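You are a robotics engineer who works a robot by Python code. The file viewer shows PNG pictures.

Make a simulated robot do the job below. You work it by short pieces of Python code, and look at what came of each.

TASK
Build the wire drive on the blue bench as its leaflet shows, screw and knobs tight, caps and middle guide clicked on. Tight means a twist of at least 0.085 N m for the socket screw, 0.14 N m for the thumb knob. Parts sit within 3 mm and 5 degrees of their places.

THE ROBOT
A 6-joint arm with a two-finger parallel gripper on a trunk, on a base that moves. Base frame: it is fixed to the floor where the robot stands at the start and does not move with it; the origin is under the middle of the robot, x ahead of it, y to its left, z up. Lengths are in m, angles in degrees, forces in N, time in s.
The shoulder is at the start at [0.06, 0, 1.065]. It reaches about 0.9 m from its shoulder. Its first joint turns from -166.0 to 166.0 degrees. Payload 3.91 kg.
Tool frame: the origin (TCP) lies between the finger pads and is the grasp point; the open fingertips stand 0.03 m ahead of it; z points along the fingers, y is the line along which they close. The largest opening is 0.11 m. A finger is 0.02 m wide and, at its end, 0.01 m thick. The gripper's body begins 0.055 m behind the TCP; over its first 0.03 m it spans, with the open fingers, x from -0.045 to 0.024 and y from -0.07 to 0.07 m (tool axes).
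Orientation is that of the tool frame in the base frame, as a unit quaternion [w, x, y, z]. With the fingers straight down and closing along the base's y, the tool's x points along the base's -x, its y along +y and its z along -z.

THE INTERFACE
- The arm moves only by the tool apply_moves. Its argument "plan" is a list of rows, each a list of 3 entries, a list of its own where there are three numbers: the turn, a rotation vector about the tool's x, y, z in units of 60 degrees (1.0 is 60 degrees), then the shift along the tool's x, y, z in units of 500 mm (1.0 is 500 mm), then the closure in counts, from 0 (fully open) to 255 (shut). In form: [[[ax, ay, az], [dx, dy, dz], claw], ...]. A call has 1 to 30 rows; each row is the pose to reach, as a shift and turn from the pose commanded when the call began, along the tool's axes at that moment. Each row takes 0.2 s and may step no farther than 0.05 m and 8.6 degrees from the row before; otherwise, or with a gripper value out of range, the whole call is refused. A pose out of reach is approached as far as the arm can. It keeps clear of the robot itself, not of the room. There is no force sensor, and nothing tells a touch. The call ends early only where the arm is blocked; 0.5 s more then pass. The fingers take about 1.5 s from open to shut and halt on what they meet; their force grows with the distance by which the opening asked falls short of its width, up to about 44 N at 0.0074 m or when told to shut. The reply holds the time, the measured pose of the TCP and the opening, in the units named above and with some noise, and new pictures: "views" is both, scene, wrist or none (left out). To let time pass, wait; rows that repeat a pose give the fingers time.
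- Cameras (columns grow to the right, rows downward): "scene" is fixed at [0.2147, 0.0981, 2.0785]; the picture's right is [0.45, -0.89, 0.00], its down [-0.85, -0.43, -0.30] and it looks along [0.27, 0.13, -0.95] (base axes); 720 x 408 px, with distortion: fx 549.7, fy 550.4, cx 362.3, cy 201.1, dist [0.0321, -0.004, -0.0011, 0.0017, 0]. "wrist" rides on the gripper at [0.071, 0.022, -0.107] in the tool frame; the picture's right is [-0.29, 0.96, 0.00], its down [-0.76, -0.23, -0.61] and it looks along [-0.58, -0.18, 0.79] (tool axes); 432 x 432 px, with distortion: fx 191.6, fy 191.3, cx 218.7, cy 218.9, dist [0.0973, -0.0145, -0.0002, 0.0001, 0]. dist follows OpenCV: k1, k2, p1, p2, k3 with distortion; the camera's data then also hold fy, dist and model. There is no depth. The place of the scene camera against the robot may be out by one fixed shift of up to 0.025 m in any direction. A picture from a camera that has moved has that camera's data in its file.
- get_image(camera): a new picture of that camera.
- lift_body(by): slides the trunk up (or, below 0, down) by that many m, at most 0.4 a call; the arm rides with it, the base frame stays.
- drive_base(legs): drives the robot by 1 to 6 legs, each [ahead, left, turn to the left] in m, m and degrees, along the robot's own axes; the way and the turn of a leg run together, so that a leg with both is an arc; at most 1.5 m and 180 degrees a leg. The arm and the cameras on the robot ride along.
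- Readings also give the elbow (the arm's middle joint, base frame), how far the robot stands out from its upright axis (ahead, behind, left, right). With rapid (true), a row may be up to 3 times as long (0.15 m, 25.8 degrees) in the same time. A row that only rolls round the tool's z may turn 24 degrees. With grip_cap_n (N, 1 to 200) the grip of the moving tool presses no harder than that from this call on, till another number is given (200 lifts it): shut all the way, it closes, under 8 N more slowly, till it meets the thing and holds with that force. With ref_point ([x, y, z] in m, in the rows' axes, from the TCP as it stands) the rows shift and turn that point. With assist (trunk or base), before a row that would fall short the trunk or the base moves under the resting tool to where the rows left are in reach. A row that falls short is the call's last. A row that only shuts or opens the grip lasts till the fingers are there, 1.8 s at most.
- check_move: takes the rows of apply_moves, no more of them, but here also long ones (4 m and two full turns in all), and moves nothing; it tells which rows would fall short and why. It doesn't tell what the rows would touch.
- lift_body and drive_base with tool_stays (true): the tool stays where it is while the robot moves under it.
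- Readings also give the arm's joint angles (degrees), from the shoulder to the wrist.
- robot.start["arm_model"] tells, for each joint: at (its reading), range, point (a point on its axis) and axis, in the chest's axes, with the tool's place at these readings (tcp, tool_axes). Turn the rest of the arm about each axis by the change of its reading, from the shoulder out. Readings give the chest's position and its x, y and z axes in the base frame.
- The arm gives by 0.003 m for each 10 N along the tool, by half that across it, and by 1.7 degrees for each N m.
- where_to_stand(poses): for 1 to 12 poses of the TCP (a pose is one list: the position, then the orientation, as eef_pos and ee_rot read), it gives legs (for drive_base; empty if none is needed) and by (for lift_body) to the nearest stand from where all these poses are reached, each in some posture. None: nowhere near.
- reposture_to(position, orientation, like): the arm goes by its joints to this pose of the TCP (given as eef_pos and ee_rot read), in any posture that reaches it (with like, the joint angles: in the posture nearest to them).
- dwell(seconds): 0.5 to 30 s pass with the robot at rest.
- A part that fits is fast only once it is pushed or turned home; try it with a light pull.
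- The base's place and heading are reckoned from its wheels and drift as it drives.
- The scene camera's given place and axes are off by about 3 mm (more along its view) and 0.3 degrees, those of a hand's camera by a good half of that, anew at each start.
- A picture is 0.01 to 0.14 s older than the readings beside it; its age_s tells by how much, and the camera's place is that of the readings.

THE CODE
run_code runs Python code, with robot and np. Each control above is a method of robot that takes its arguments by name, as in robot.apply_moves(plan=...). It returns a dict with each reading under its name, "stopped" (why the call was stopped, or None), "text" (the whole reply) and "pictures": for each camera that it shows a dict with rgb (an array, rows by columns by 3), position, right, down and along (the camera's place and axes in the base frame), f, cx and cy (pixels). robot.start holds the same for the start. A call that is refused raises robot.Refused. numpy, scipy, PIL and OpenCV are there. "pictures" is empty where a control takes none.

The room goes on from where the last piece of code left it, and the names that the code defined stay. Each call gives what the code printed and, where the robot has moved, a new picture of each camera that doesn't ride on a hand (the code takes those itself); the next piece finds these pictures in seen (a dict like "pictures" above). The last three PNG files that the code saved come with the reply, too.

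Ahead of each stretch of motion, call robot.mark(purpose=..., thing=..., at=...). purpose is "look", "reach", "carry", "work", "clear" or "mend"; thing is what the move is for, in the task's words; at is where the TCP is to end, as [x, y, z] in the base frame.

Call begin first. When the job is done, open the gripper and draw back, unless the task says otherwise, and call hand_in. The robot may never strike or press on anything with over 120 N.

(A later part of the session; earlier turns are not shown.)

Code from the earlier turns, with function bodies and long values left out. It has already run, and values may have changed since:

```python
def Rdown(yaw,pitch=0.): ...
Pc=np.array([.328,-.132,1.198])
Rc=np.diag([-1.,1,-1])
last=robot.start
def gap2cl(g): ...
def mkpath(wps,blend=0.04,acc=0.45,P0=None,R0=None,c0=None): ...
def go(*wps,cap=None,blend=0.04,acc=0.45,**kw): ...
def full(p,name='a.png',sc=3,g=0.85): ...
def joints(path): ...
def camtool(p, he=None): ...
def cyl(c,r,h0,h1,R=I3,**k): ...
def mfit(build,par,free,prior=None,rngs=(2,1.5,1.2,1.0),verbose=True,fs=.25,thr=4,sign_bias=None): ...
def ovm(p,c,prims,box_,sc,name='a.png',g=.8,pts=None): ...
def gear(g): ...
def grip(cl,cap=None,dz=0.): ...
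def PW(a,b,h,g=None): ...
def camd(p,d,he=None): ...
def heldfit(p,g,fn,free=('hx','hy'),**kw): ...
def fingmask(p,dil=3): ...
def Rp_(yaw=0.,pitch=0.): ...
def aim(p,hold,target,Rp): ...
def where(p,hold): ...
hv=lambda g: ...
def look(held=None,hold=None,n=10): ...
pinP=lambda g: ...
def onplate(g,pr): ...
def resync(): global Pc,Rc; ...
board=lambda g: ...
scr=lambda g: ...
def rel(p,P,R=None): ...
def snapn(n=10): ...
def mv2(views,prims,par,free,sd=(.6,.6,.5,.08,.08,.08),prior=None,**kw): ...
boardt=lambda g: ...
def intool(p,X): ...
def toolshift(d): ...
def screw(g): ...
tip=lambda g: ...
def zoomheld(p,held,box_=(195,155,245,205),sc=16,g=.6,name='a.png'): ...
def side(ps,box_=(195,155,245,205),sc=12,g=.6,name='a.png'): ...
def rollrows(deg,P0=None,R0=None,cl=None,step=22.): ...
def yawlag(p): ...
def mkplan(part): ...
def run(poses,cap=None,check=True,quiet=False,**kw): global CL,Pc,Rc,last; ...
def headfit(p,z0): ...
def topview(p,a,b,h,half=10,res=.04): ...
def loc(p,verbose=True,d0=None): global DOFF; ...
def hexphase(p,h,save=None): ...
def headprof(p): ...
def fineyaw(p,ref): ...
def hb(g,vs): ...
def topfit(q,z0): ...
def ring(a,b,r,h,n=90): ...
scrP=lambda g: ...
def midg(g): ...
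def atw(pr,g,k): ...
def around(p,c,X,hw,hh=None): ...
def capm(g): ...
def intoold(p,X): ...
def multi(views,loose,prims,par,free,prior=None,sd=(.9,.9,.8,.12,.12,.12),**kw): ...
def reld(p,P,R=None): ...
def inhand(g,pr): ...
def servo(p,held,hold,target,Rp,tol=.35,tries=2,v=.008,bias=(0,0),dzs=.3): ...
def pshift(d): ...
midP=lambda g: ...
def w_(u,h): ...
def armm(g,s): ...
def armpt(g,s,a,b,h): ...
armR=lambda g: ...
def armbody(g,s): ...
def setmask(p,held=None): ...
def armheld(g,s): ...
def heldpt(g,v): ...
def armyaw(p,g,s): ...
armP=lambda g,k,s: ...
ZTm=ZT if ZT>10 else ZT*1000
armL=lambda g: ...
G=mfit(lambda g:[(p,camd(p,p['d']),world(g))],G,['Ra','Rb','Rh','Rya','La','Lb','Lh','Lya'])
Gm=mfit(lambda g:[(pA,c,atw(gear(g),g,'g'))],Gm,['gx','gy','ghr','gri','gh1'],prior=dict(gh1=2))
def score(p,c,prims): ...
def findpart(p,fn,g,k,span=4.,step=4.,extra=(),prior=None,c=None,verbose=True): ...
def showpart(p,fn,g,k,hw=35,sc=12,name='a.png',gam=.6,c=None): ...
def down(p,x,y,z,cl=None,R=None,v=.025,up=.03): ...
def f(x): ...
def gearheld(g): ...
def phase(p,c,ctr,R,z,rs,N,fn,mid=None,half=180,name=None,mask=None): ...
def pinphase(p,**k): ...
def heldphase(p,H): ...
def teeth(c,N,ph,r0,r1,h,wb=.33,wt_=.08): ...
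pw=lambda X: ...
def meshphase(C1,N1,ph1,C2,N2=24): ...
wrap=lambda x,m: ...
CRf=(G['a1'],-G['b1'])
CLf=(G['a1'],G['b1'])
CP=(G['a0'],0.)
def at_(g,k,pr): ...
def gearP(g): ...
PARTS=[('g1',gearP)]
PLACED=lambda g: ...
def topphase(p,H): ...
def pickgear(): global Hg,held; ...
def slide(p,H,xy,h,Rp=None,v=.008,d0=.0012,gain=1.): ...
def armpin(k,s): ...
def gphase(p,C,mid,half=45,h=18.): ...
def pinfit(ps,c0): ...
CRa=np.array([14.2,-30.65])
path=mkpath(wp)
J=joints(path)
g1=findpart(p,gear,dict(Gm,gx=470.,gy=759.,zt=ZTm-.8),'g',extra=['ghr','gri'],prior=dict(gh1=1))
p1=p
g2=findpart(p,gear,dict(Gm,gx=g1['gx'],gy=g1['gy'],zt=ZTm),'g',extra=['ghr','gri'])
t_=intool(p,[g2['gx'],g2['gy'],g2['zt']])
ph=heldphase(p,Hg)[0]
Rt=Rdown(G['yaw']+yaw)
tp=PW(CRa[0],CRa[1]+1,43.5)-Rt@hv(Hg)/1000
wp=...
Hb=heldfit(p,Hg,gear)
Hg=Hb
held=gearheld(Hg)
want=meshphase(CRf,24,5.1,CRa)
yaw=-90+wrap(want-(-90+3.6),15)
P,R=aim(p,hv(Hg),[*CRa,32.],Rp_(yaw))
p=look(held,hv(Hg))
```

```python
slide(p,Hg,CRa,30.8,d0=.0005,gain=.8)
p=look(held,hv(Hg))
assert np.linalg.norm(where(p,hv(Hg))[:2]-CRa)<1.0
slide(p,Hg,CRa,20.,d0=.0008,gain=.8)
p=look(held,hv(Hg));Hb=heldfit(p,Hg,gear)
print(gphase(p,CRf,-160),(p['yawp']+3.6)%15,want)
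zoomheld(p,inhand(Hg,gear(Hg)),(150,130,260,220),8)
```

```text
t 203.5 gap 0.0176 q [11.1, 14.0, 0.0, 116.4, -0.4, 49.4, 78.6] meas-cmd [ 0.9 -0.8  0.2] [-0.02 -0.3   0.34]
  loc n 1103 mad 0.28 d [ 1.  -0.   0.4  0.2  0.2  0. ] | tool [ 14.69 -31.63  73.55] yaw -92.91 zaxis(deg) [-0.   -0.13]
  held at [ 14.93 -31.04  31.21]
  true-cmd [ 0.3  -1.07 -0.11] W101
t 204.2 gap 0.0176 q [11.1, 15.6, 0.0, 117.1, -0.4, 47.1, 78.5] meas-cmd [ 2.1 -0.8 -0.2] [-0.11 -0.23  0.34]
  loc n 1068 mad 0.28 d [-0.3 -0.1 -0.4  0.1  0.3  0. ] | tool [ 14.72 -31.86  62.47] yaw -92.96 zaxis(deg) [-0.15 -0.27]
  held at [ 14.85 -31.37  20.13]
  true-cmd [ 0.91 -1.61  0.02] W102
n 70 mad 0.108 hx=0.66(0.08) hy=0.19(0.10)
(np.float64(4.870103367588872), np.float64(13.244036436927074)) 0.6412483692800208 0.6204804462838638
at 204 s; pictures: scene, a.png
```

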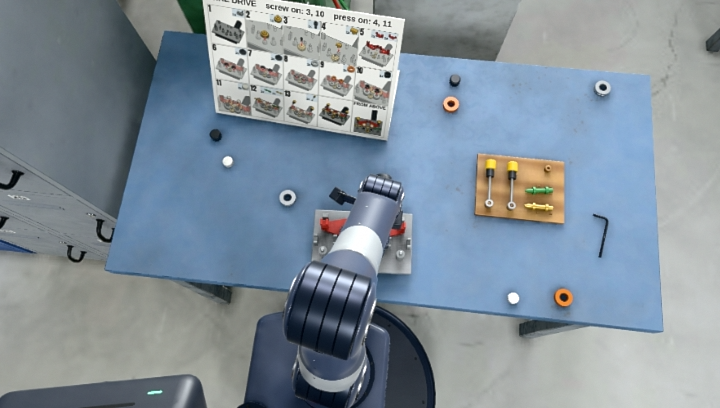

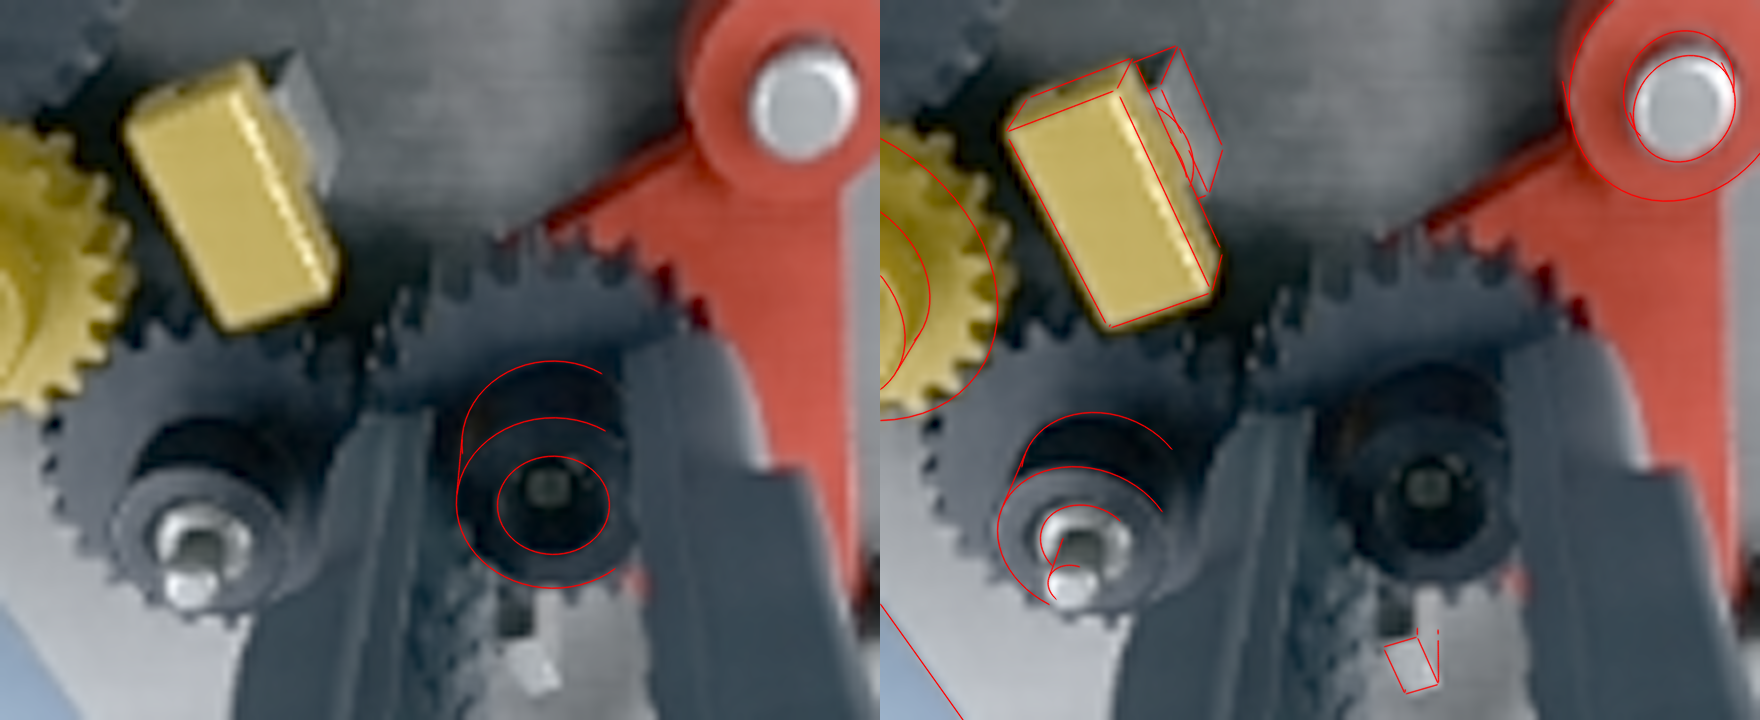

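```python
slide(p,Hg,(14.0,-30.4),7.2,gain=.85)
p=look(held,hv(Hg));Hb=heldfit(p,Hg,gear)
print(gphase(p,CRf,-160))
zoomheld(p,inhand(Hg,gear(Hg)),(150,130,260,220),8)
```

```text
t 205.2 gap 0.0176 q [11.0, 17.1, 0.0, 118.2, -0.4, 44.4, 78.7] meas-cmd [ 0.2 -0.9  1.8] [-0.02 -0.3   0.34]
  loc n 1034 mad 0.31 d [ 0.1 -0.1 -0.5 -0.2  0.2  0. ] | tool [ 12.94 -30.48  50.83] yaw -92.97 zaxis(deg) [-0.02 -0.52]
  held at [ 13.17 -30.18   8.49]
  true-cmd [-0.14 -1.06  1.31] W103
n 61 mad 0.196 hx=0.50(0.10) hy=0.17(0.10)
(np.float64(5.875645108935655), np.float64(9.838761200180913))
at 205 s; pictures: scene, a.png
```

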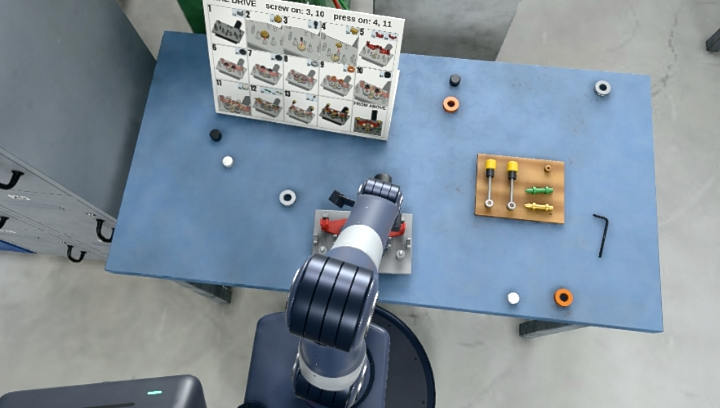

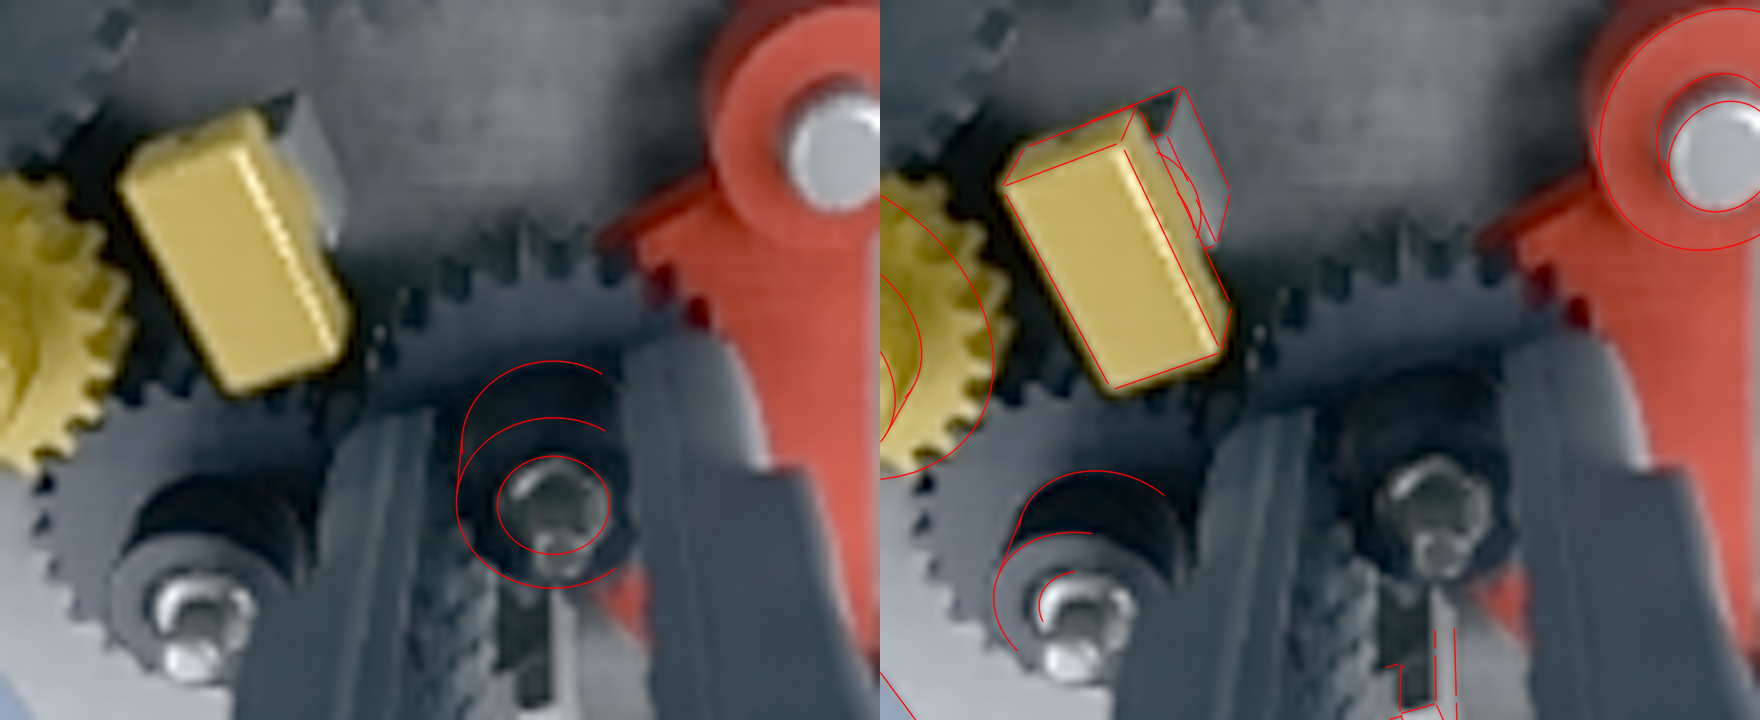

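```python
def obst(stage):
    O=[('c',CP,9.0,27.6,'pinhub'),('c',CP,4.6,32.2,'screw'),('b',(G['am'],0),(5.5,9.7),29.1,'mid')]
    for s in(1,-1):
        O+=[('c',(G['a1'],s*G['b1']),9.2,30.4,'fhub'),('c',(13.8,s*30.4),9.2,30.4,'ahub'),('c',(G['a1'],s*G['b1']),2.6,39,'stud'),('c',(13.8,s*30.4),2.6,39,'astud'),
            ('b',(G['am'],s*G['bf1']),(9.8,3.6),28.2,'fork'),('b',(G['am'],s*G['bf2']),(9.8,3.6),28.2,'fork2'),('c',(G['at'],s*G['bt']),8.9,31,'post'),('c',(G['at'],s*G['bt']),3.8,46.5,'ppin'),('c',(G['ap'],s*G['bp']),4.8,20,'piv'),
            ('b',(26.6,s*82.3),(6,8.3),41.5,'tower'),('b',(47,s*82.3),(3.8,6.9),27,'rest')]
        if stage>=1: O+=[('c',(G['a1'],s*G['b1']),18.3,30.4,'steel')]
        if stage>=2: O+=[('c',(13.8,s*30.4),18.3,30.4,'orange')]
        if stage>=3: O+=[('c',(G['a1'],s*G['b1']),13.3,48,'knob')]
        if stage>=4: O+=[('c',(13.8,s*30.4),11.7,43,'cap')]
    return O
def clear(C,th,r0,tip,O,s=0.,T=10.,skip=3.):
    u=np.array([np.cos(np.radians(th)),np.sin(np.radians(th))]);v=np.array([-u[1],u[0]]);best=(99,'')
    for sg in(1,-1):
        for (t1,hh) in((T,tip),(T+6,tip+16)):
            X=np.array([np.array(C)+sg*u*r+v*(t+s) for r in np.linspace(r0,r0+t1,6) for t in np.linspace(-10,10,21)])
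            for k,c,sz,h,nm in O:
                if h<=hh or np.linalg.norm(np.array(c)-C)<skip: continue
                d=np.linalg.norm(X-c,axis=1)-sz if k=='c' else (lambda q:np.linalg.norm(np.maximum(q,0),axis=1)+np.minimum(q.max(1),0))(abs(X-c)-sz)
                if d.min()<best[0]: best=(d.min(),nm)
    return best
for nm,C,st in(('steel',CLf,0),('orange',(13.8,30.4),1)):
  for tip in(24,27.9,28.6,29.5):
    r=sorted([(clear(C,th,18.2+1.5,tip,obst(st),s),th,s) for th in range(0,180,4) for s in(-4,-2,0,2,4)],reverse=True)
    print(nm,tip,[(round(a[0],1),a[1],b,c) for a,b,c in r[:4]])
```

```text
steel 24 [(np.float64(-0.3), 'fork', 28, 2), (np.float64(-0.6), 'fork', 24, 4), (np.float64(-0.7), 'ahub', 20, 4), (np.float64(-1.0), 'ahub', 24, 2)]
steel 27.9 [(np.float64(0.7), 'screw', 96, 2), (np.float64(0.6), 'screw', 100, 4), (np.float64(0.0), 'fork', 32, 0), (np.float64(-0.1), 'mid', 104, 4)]
steel 28.6 [(np.float64(5.4), 'screw', 36, 4), (np.float64(4.5), 'ahub', 32, 4), (np.float64(3.4), 'screw', 36, 2), (np.float64(3.3), 'screw', 40, 4)]
steel 29.5 [(np.float64(12.8), 'ahub', 132, 4), (np.float64(12.6), 'ppin', 120, 0), (np.float64(12.4), 'ahub', 128, 2), (np.float64(12.2), 'screw', 124, 2)]
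orange 24 [(np.float64(4.3), 'mid', 84, -4), (np.float64(3.9), 'fork', 88, -4), (np.float64(2.3), 'mid', 84, -2), (np.float64(2.3), 'mid', 80, -4)]
orange 27.9 [(np.float64(4.3), 'mid', 84, -4), (np.float64(3.9), 'fork', 88, -4), (np.float64(2.3), 'mid', 84, -2), (np.float64(2.3), 'mid', 80, -4)]
orange 28.6 [(np.float64(11.4), 'tower', 104, -4), (np.float64(11.3), 'tower', 108, -4), (np.float64(11.1), 'steel', 112, -4), (np.float64(10.9), 'mid', 100, -4)]
orange 29.5 [(np.float64(14.4), 'tower', 80, -4), (np.float64(14.4), 'tower', 84, -2), (np.float64(14.4), 'tower', 84, -4), (np.float64(14.1), 'tower', 88, 0)]
at 205 s; pictures: none, as the robot has not moved
```

```python
G.update(g4a=13.5,g4b=-30.3,g4h=7.4);PARTS.append(('g4',gearP))
robot.mark(purpose='clear',thing='fourth black gear',at=list(Pc+[0,0,.05]))
run([(Pc,Rc,gap2cl(.024))],quiet=True)
robot.mark(purpose='reach',thing='steel roller',at=[.483,.440,.897])
wp=[dict(P=Pc+[0,0,.06],v=.035,b=.02),dict(P=[.485,.39,1.01],R=Rdown(-98),cl=gap2cl(.05)),dict(P=[.483,.440,.965],R=Rdown(-104))]
path=mkpath(wp);J=joints(path);print(len(path),J.min(0).round(0),J.max(0).round(0))
run(path)
def rollm(g): return [cyl((0,0),g['sr'],0,g['sh'],n=50),cyl((0,0),g['sri'],0,g['sh'],hole=1,n=30)]
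Sm=dict(sr=18.2,sh=12.,sri=9.3,gx=482.8,gy=439.6,zt=ZTm-.5)
p=snapn();g1=findpart(p,rollm,Sm,'g',extra=['sr','sri','sh']);showpart(p,rollm,g1,'g',sc=12);p1=p
```

```text
9 [-23.  10.   0.  99.  -0.  46.  79.   0.] [ 11.  29.   0. 117.   0.  58. 148.   0.]
t 208.6 gap 0.0501 q [-23.0, 28.7, 0.0, 98.6, -0.2, 53.1, 147.7] meas-cmd [-1.2 -1.3  0.1] [-0.39  0.13 -0.06]
  W104 [484.1 440.1 965.7]
n 119 mad 0.073 gx=484.36(0.12) gy=439.97(0.18) sr=18.24(0.09) sri=9.41(0.08) sh=12.99(0.59)
at 209 s; pictures: scene, a.png
```

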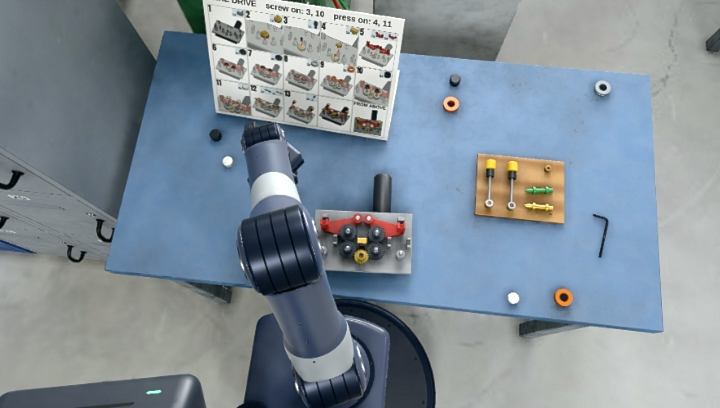

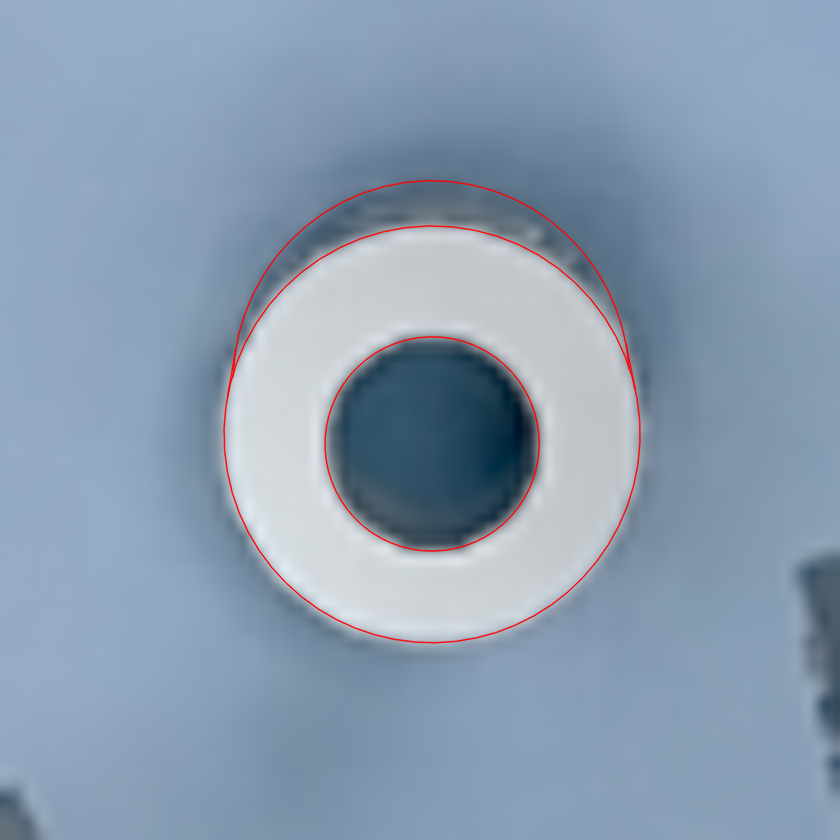

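```python
xt=Rc[:2,0]
down(p1,g1['gx']-2.5*xt[0],g1['gy']-2.5*xt[1],896.4,gap2cl(.047))
p=snapn();g2=findpart(p,rollm,dict(g1,sh=12.,zt=ZTm),'g',extra=['sr','sri','sh']);showpart(p,rollm,g2,'g',hw=50,sc=10);t_=intool(p,[g2['gx'],g2['gy'],g2['zt']]);print(t_);p2=p
```

```text
t 210.9 gap 0.0468 q [-22.6, 36.9, 0.0, 101.5, 0.0, 41.7, 147.2] meas-cmd [-0.3  0.   0.7] [-0.23  0.11 -0.06]
  W105 [483.1 437.7 898. ]
n 116 mad 0.079 gx=482.49(0.10) gy=439.90(0.15) sr=18.50(0.08) sri=9.54(0.07) sh=11.92(0.33)
[ 2.1896 -0.9841 37.8608]
at 211 s; pictures: scene, a.png
```

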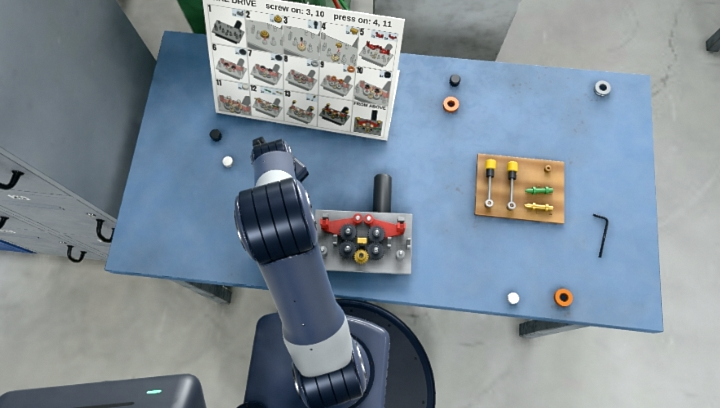

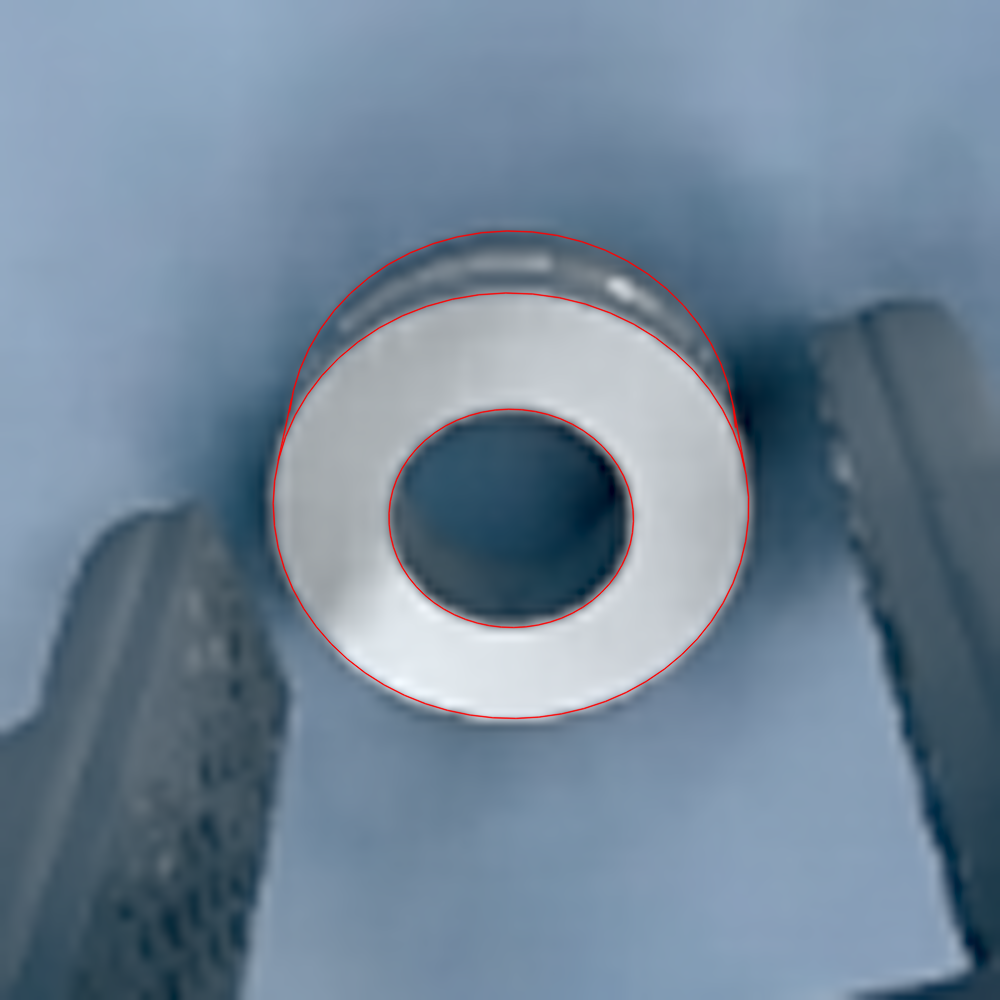

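```python
grip(255,cap=30);p=snapn()
Hs=dict(sr=18.3,sh=12.,sri=9.45,hx=2.3,hy=0.,hz=37.2,rx=0.,ry=0.,rz=0.)
Hs=heldfit(p,Hs,rollm,free=('hx','hy','sr','sri'))
ovm(dict(p,gm=fingmask(p)),camtool(p),inhand(Hs,rollm(Hs)),(170,140,270,230),10)
p3=p
```

```text
t 211.9 gap 0.0355 q [-22.7, 37.0, 0.0, 101.4, -0.1, 41.9, 147.3] meas-cmd [-0.3  0.3  0.7] [-0.3   0.2  -0.06]
  W106 [484.6 436.9 897.3]
n 99 mad 0.076 hx=2.92(0.05) hy=0.10(0.06) sr=18.42(0.05) sri=9.51(0.06)
at 212 s; pictures: scene, a.png
```

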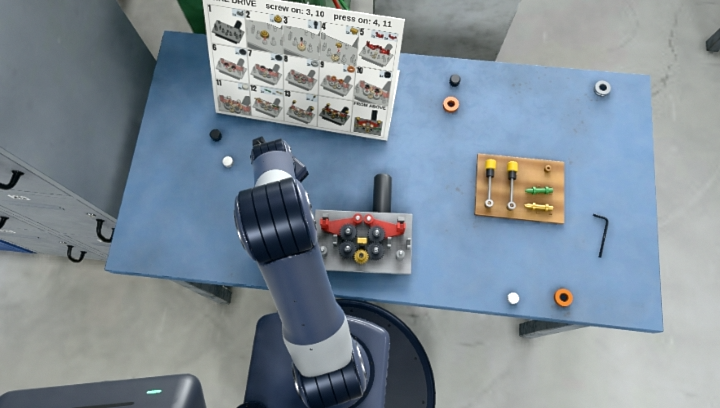

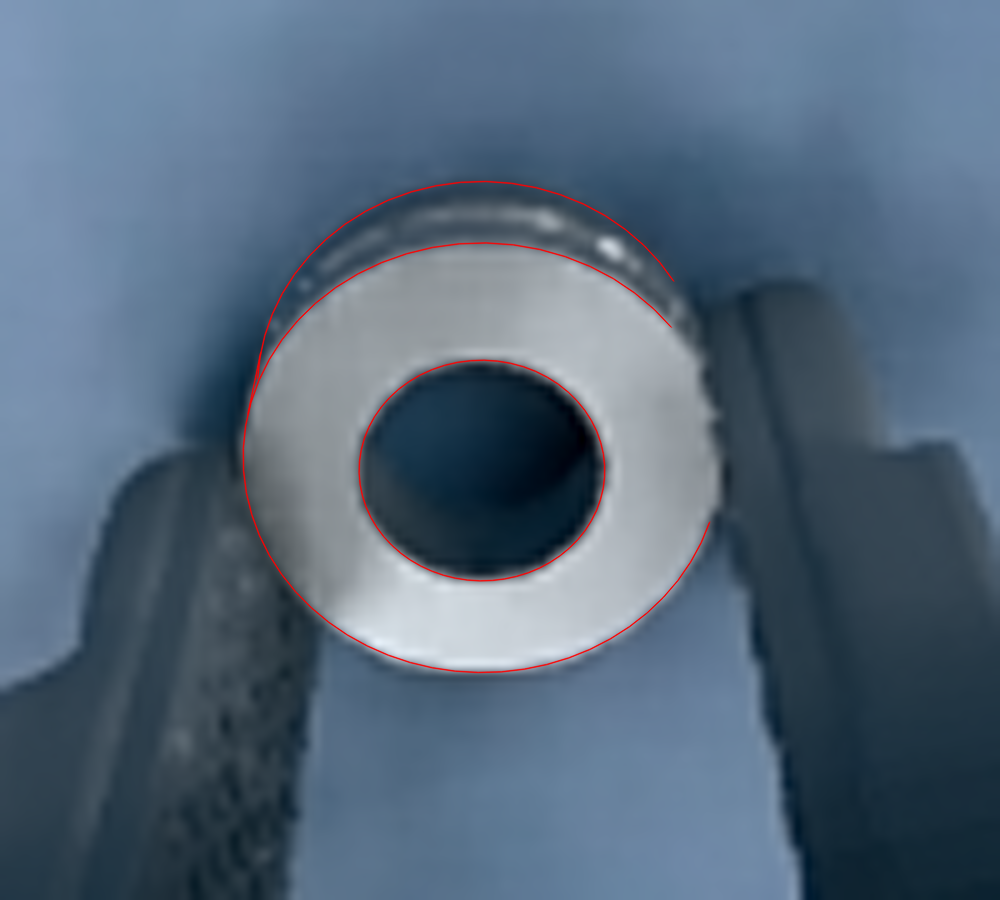

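```python
robot.mark(purpose='carry',thing='steel roller',at=list(PW(*CRf,59)))
go(dict(P=Pc+[0,0,.025],v=.02))
p=snapn(5);Hb=heldfit(p,Hs,rollm,free=('hx','hy','hz'))
assert abs(Hb['hz']-Hs['hz'])<1 and abs(Hb['hx']-Hs['hx'])<.6
Rt=Rdown(G['yaw']-128);tp=PW(CRf[0],CRf[1]+1.2,43)-Rt@hv(Hs)/1000
wp=[dict(P=Pc+[0,0,.095],v=.035),dict(P=tp+[0,0,.035],R=Rt,b=.025,v=.04),dict(P=tp,v=.02)]
run(mkpath(wp,acc=.35))
held=inhand(Hs,rollm(Hs));p=look(held,hv(Hs));Hb=heldfit(p,Hs,rollm,free=('hx','hy','hz'))
zoomheld(p,held,(160,110,280,230),7);full(p,'b.png')
```

```text
t 212.9 gap 0.0355 q [-22.7, 33.8, 0.0, 100.8, -0.1, 45.7, 147.3] meas-cmd [ 1.9 -0.6  0.4] [-0.3   0.2  -0.06]
  W107 [482.9 437.9 921.7]
n 99 mad 0.093 hx=2.81(0.16) hy=0.11(0.08) hz=37.37(0.34)
t 215.7 gap 0.0355 q [13.9, 7.8, 0.0, 122.0, 0.0, 50.4, 110.7] meas-cmd [-0.2 -1.2 -0.9] [-0.07  0.09 -0.21]
  loc n 1492 mad 0.31 d [-0.  -1.1 -0.2 -0.   0.2  0.1] | tool [-25.16 -32.92  80.63] yaw -128.05 zaxis(deg) [-0.33  0.13]
  held at [-23.5  -30.59  43.42]
  true-cmd [ 0.24 -1.81  0.43] W108
n 99 mad 0.122 hx=2.96(0.16) hy=0.10(0.08) hz=37.14(0.34)
at 216 s; pictures: scene, a.png, b.png
```

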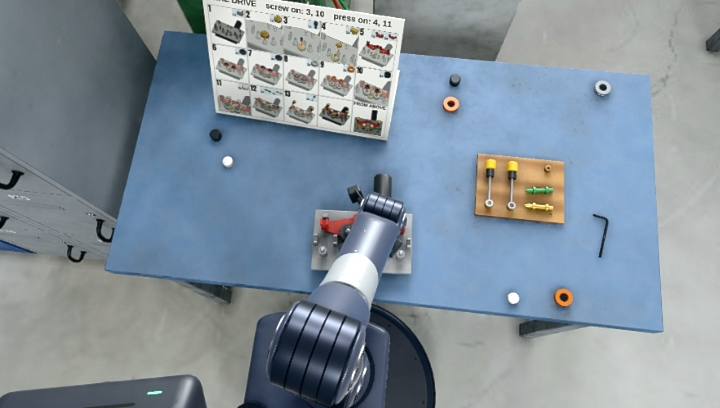

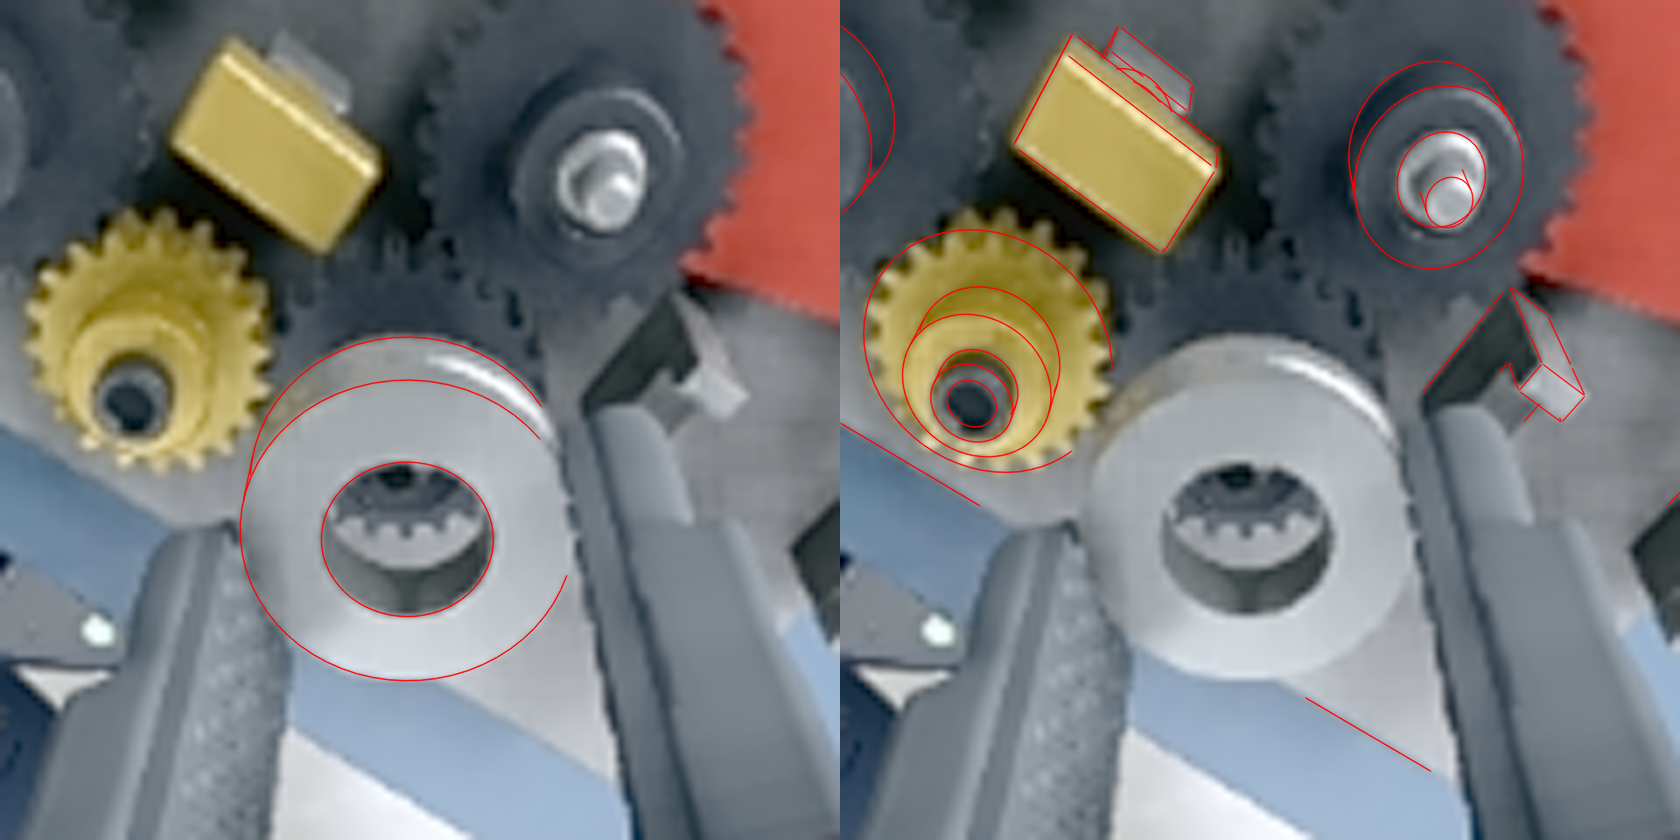

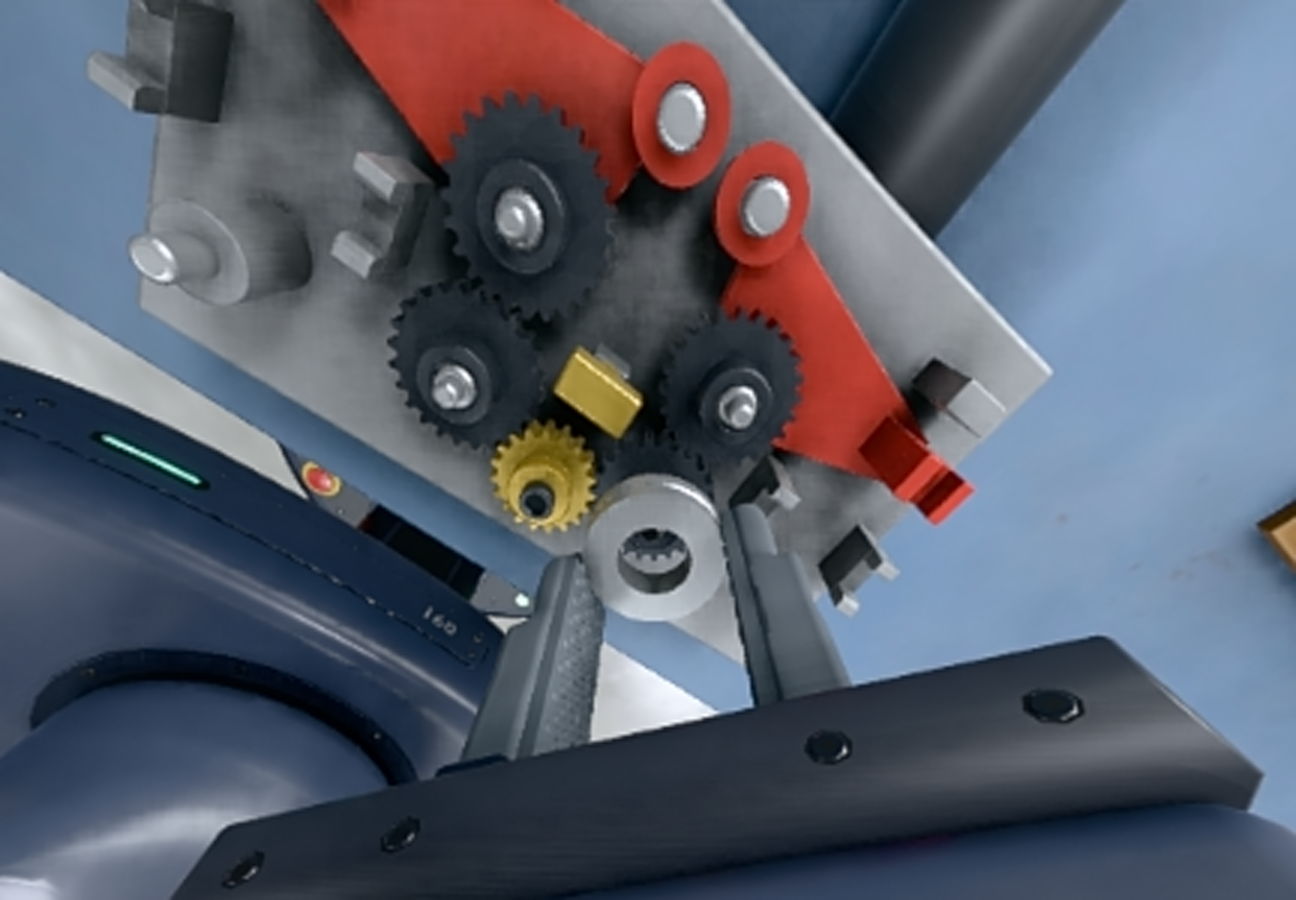

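```python
C=np.array([-23.65,-29.9])
slide(p,Hs,C,32.,gain=.8,v=.01)
p=look(held,hv(Hs));Hb=heldfit(p,Hs,rollm,free=('hx','hy','hz'))
zoomheld(p,held,(185,145,255,215),12)
```

```text
t 216.4 gap 0.0355 q [13.5, 9.6, 0.0, 122.9, 0.0, 47.7, 111.0] meas-cmd [ 0.8 -1.2  0.5] [-0.07  0.09 -0.21]
  loc n 1468 mad 0.32 d [ 0.5 -0.9 -0.8  0.2  0.2  0.2] | tool [-24.82 -31.69  68.76] yaw -128.05 zaxis(deg) [-0.27  0.23]
  held at [-23.11 -29.3   31.56]
  true-cmd [ 0.71 -1.14 -0.02] W109
n 101 mad 0.102 hx=2.98(0.16) hy=0.10(0.08) hz=37.09(0.34)
at 216 s; pictures: scene, a.png
```

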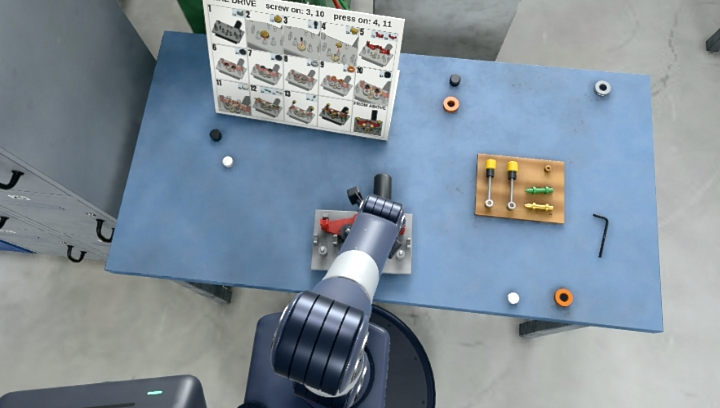

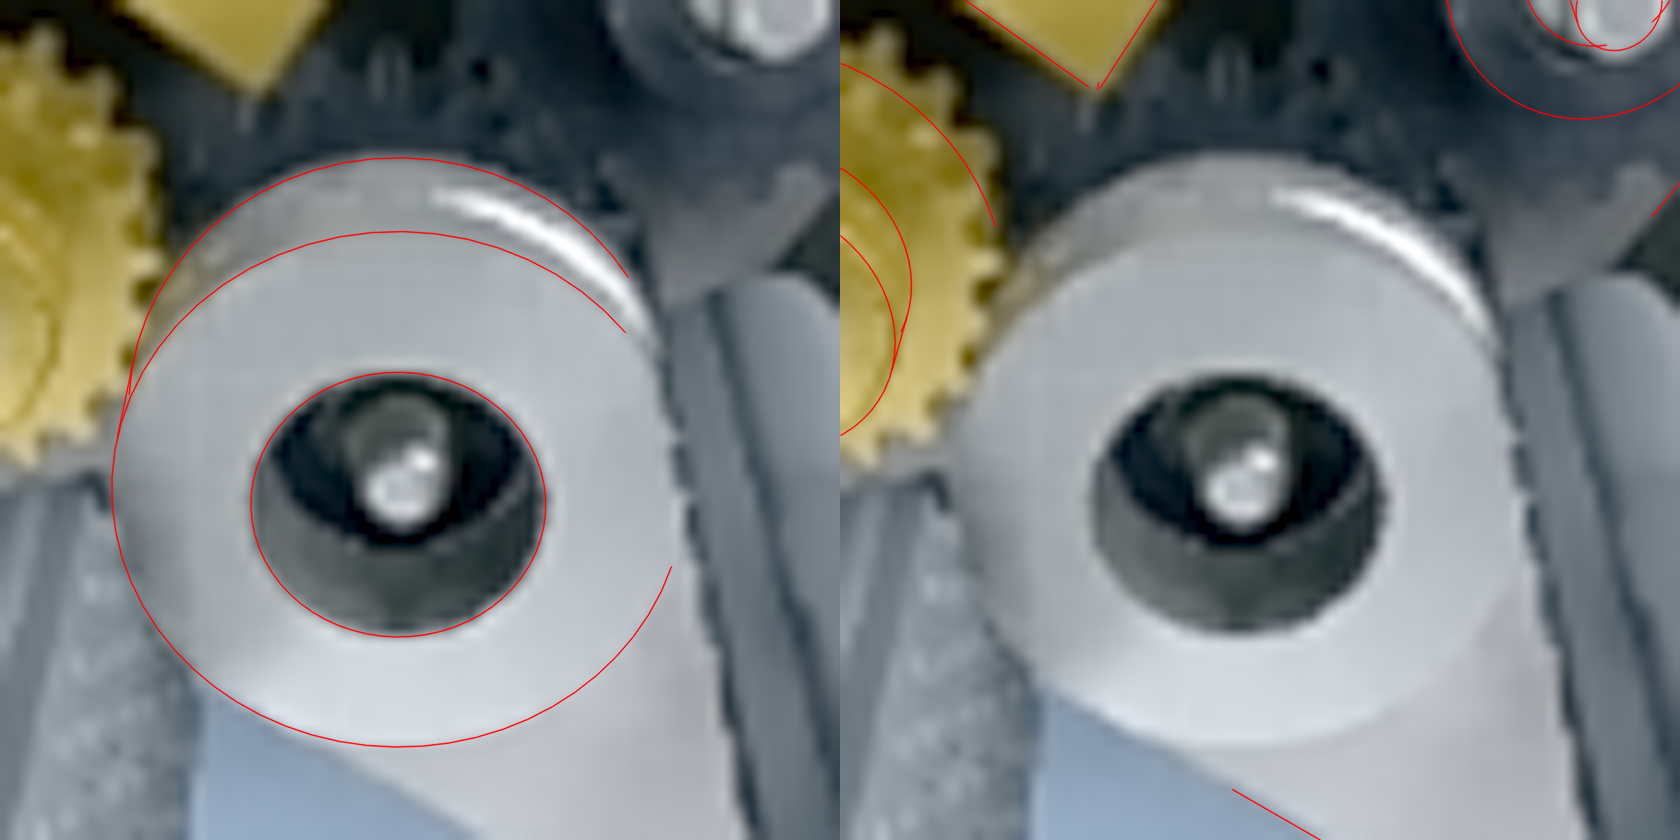

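```python
slide(p,Hs,C,27.,gain=.9,v=.004,d0=.0004)
p=look(held,hv(Hs));Hb=heldfit(p,Hs,rollm,free=('hx','hy','hz'))
zoomheld(p,held,(185,145,255,215),12)
```

```text
t 217.1 gap 0.0355 q [13.7, 10.1, 0.0, 123.3, 0.0, 46.8, 110.8] meas-cmd [ 0.6 -0.9  1. ] [-0.07  0.09 -0.21]
  loc n 1477 mad 0.32 d [-1.3 -1.3 -0.3  0.2  0.2  0. ] | tool [-25.69 -32.03  64.73] yaw -128.06 zaxis(deg) [-0.28  0.16]
  held at [-23.98 -29.68  27.52]
  true-cmd [ 0.33 -0.94  0.5 ] W110
n 101 mad 0.106 hx=2.99(0.16) hy=0.10(0.08) hz=37.07(0.35)
at 217 s; pictures: scene, a.png
```

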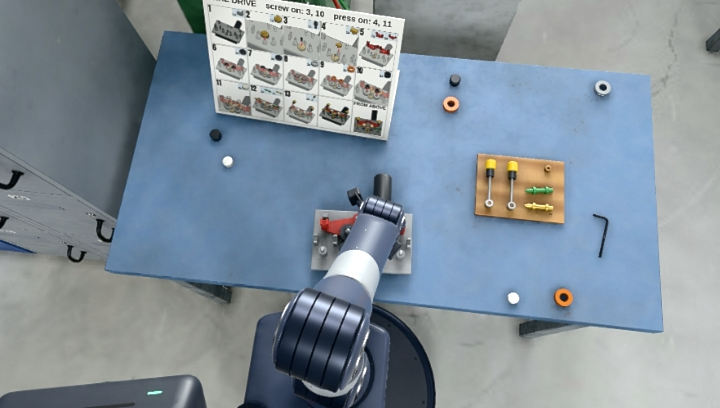

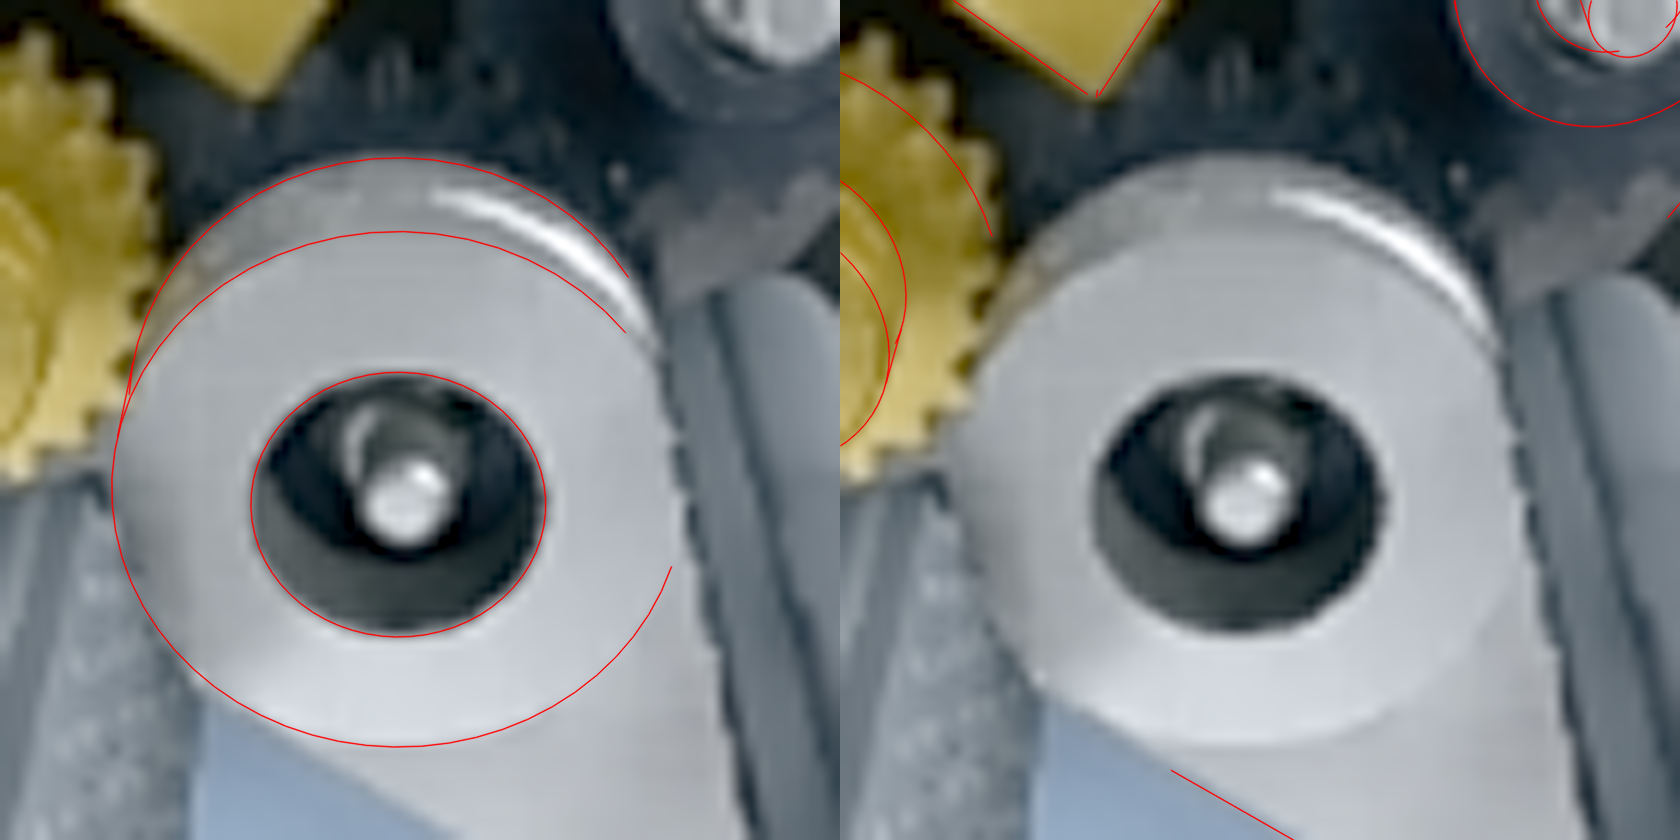

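```python
slide(p,Hs,C,22.0,gain=.8,v=.005,d0=.0005)
p=look(held,hv(Hs));Hb=heldfit(p,Hs,rollm,free=('hx','hy','hz'))
assert abs(Hb['hz']-Hs['hz'])<1 and where(p,hv(Hs))[2]<24
robot.mark(purpose='clear',thing='steel roller',at=list(Pc+[0,0,.05]))
run([(Pc,Rc,gap2cl(.041))],quiet=True)
G.update(sr=18.4,sh=12.,sri=9.5,s1a=C[0],s1b=C[1],s1h=18.)
p=look(held)
Gt=mfit(lambda g:[(dict(p,gm=fingmask(p)),camd(p,p['d']),onplate(g,at_(g,'s1',rollm(g))))],G,['s1a','s1b','s1h'],rngs=(3,2,1.5,1.2,1))
ovm(dict(p,gm=fingmask(p)),camd(p,p['d']),onplate(Gt,at_(Gt,'s1',rollm(Gt))),(175,135,265,215),12,g=.6);
```

```text
t 217.8 gap 0.0355 q [13.8, 11.0, 0.0, 123.6, 0.0, 45.6, 110.8] meas-cmd [ 0.1 -0.5  1.5] [-0.14  0.18 -0.21]
  loc n 1442 mad 0.32 d [-0.3 -1.1 -0.3  0.1  0.2  0.1] | tool [-25.62 -32.39  59.37] yaw -128.04 zaxis(deg) [-0.26  0.22]
  held at [-23.91 -30.01  22.17]
  true-cmd [ 0.12 -1.13  0.67] W111
n 100 mad 0.103 hx=2.82(0.16) hy=0.09(0.08) hz=37.44(0.34)
  loc n 1436 mad 0.32 d [ 0.2 -0.8 -0.5  0.1  0.1  0.1] | tool [-25.36 -33.24  59.19] yaw -127.55 zaxis(deg) [-0.28  0.2 ]
  true-cmd [ 0.39 -1.98  0.5 ] W112
n 115 mad 0.107 s1a=-24.05(0.13) s1b=-30.11(0.10) s1h=17.59(0.32)
at 218 s; pictures: scene, a.png
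```

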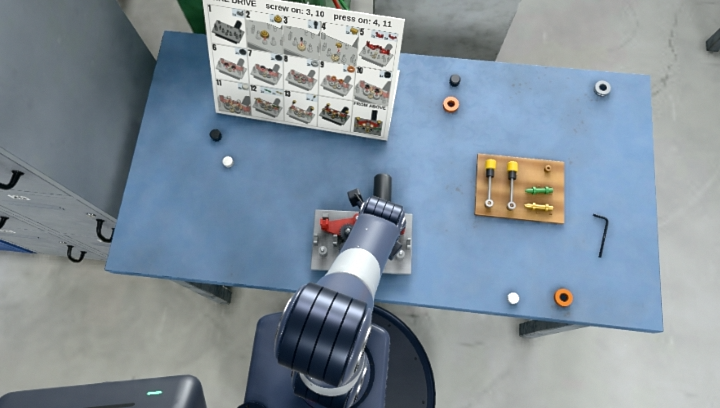

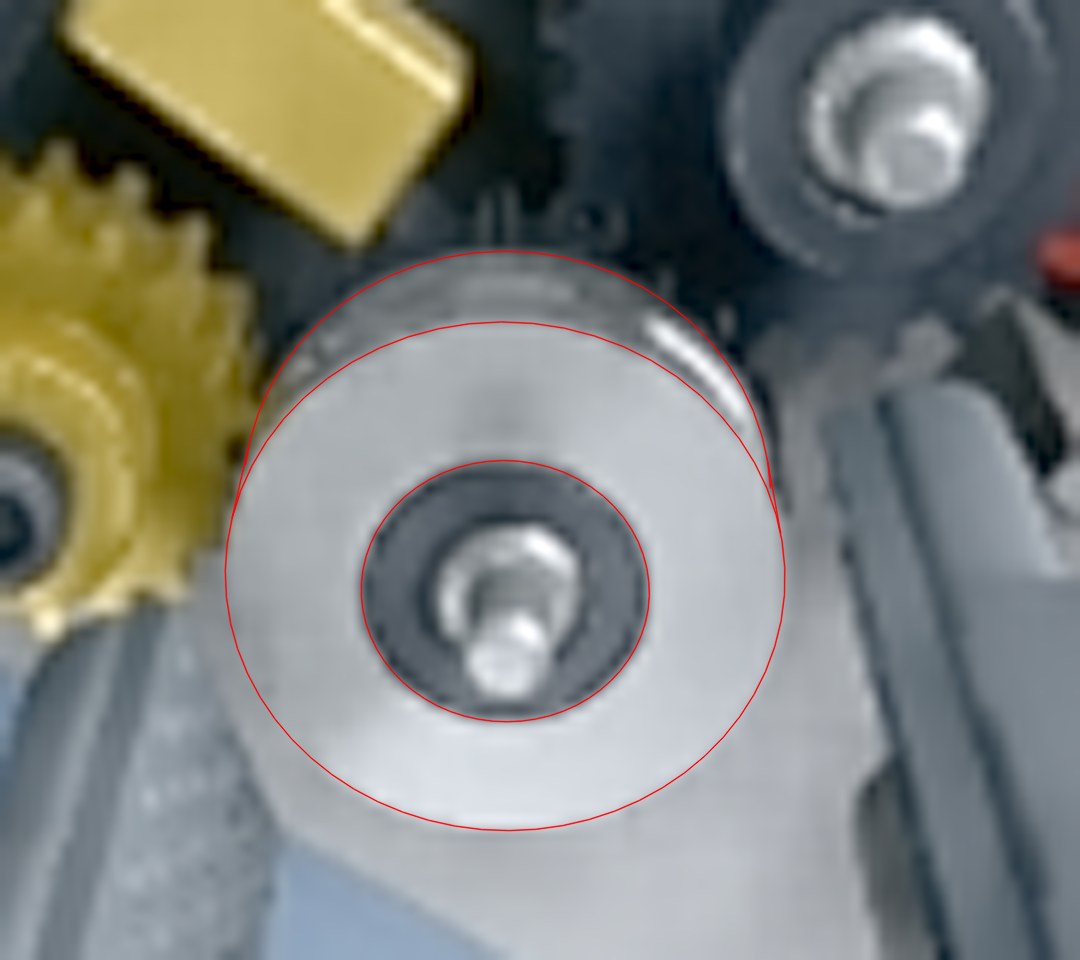

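```python
G.update({k:Gt[k] for k in('s1a','s1b')},s1h=17.8);PARTS.append(('s1',rollm))
print(last['text'])
am=robot.start['arm_model'];print(am)
```

```text
time: 218.4
eef_pos: [0.4518, 0.196, 0.9652]
ee_rot: [-0.001, 0.785, 0.619, -0.002]
finger_gap: 0.0413
joint angles: [13.9, 11.1, 0.0, 123.5, 0.0, 45.5, 110.2]
elbow: [0.2344, 0.1678, 1.4284]
joints allow a turn about the tool's z of: [60.0, -280.0]
trunk travel left (down, up): [-0.505, 0.085]
robot x, y, heading: [0.1375, 0.1436, 20.5]
stands out: [0.395, 0.296, 0.296, 0.296]
chest position: [0.1401, 0.1453, 1.0651]
chest axes: [[0.9361, 0.3517, -0.0002], [-0.3517, 0.9361, -0.0003], [0.0, 0.0004, 1.0]]
{'at': [26.15, -1.28, 0.0, 90.35, 0.0, 90.93, -26.16], 'range': [[-164.0, 164.0], [-84.0, 118.0], [0.0, 0.0], [2.0, 152.0], [-164.0, 164.0], [-115.0, 115.0], [-172.0, 172.0]], 'point': [[0.0599, -0.0003, -0.1655], [0.0599, -0.0003, 0.0002], [0.0577, 0.0007, 0.1093], [0.0257, 0.0164, 0.3634], [0.1226, -0.0312, 0.3352], [0.3277, -0.1319, 0.3389], [0.3277, -0.1319, 0.2689]], 'axis': [[0.0001, 0.0003, -1.0], [0.4408, 0.8976, 0.0003], [0.0, 0.0, 0.0], [0.4408, 0.8976, 0.0003], [0.8975, -0.4407, 0.0162], [0.4408, 0.8976, 0.0002], [0.0001, 0.0002, -1.0]], 'slides': [False, False, False, False, False, False, False], 'tcp': [0.3277, -0.1318, 0.1339], 'tool_axes': [[-1.0, -0.0001, -0.0001], [-0.0001, 1.0, 0.0002], [0.0001, 0.0002, -1.0]]}
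at 218 s; pictures: none, as the robot has not moved
```

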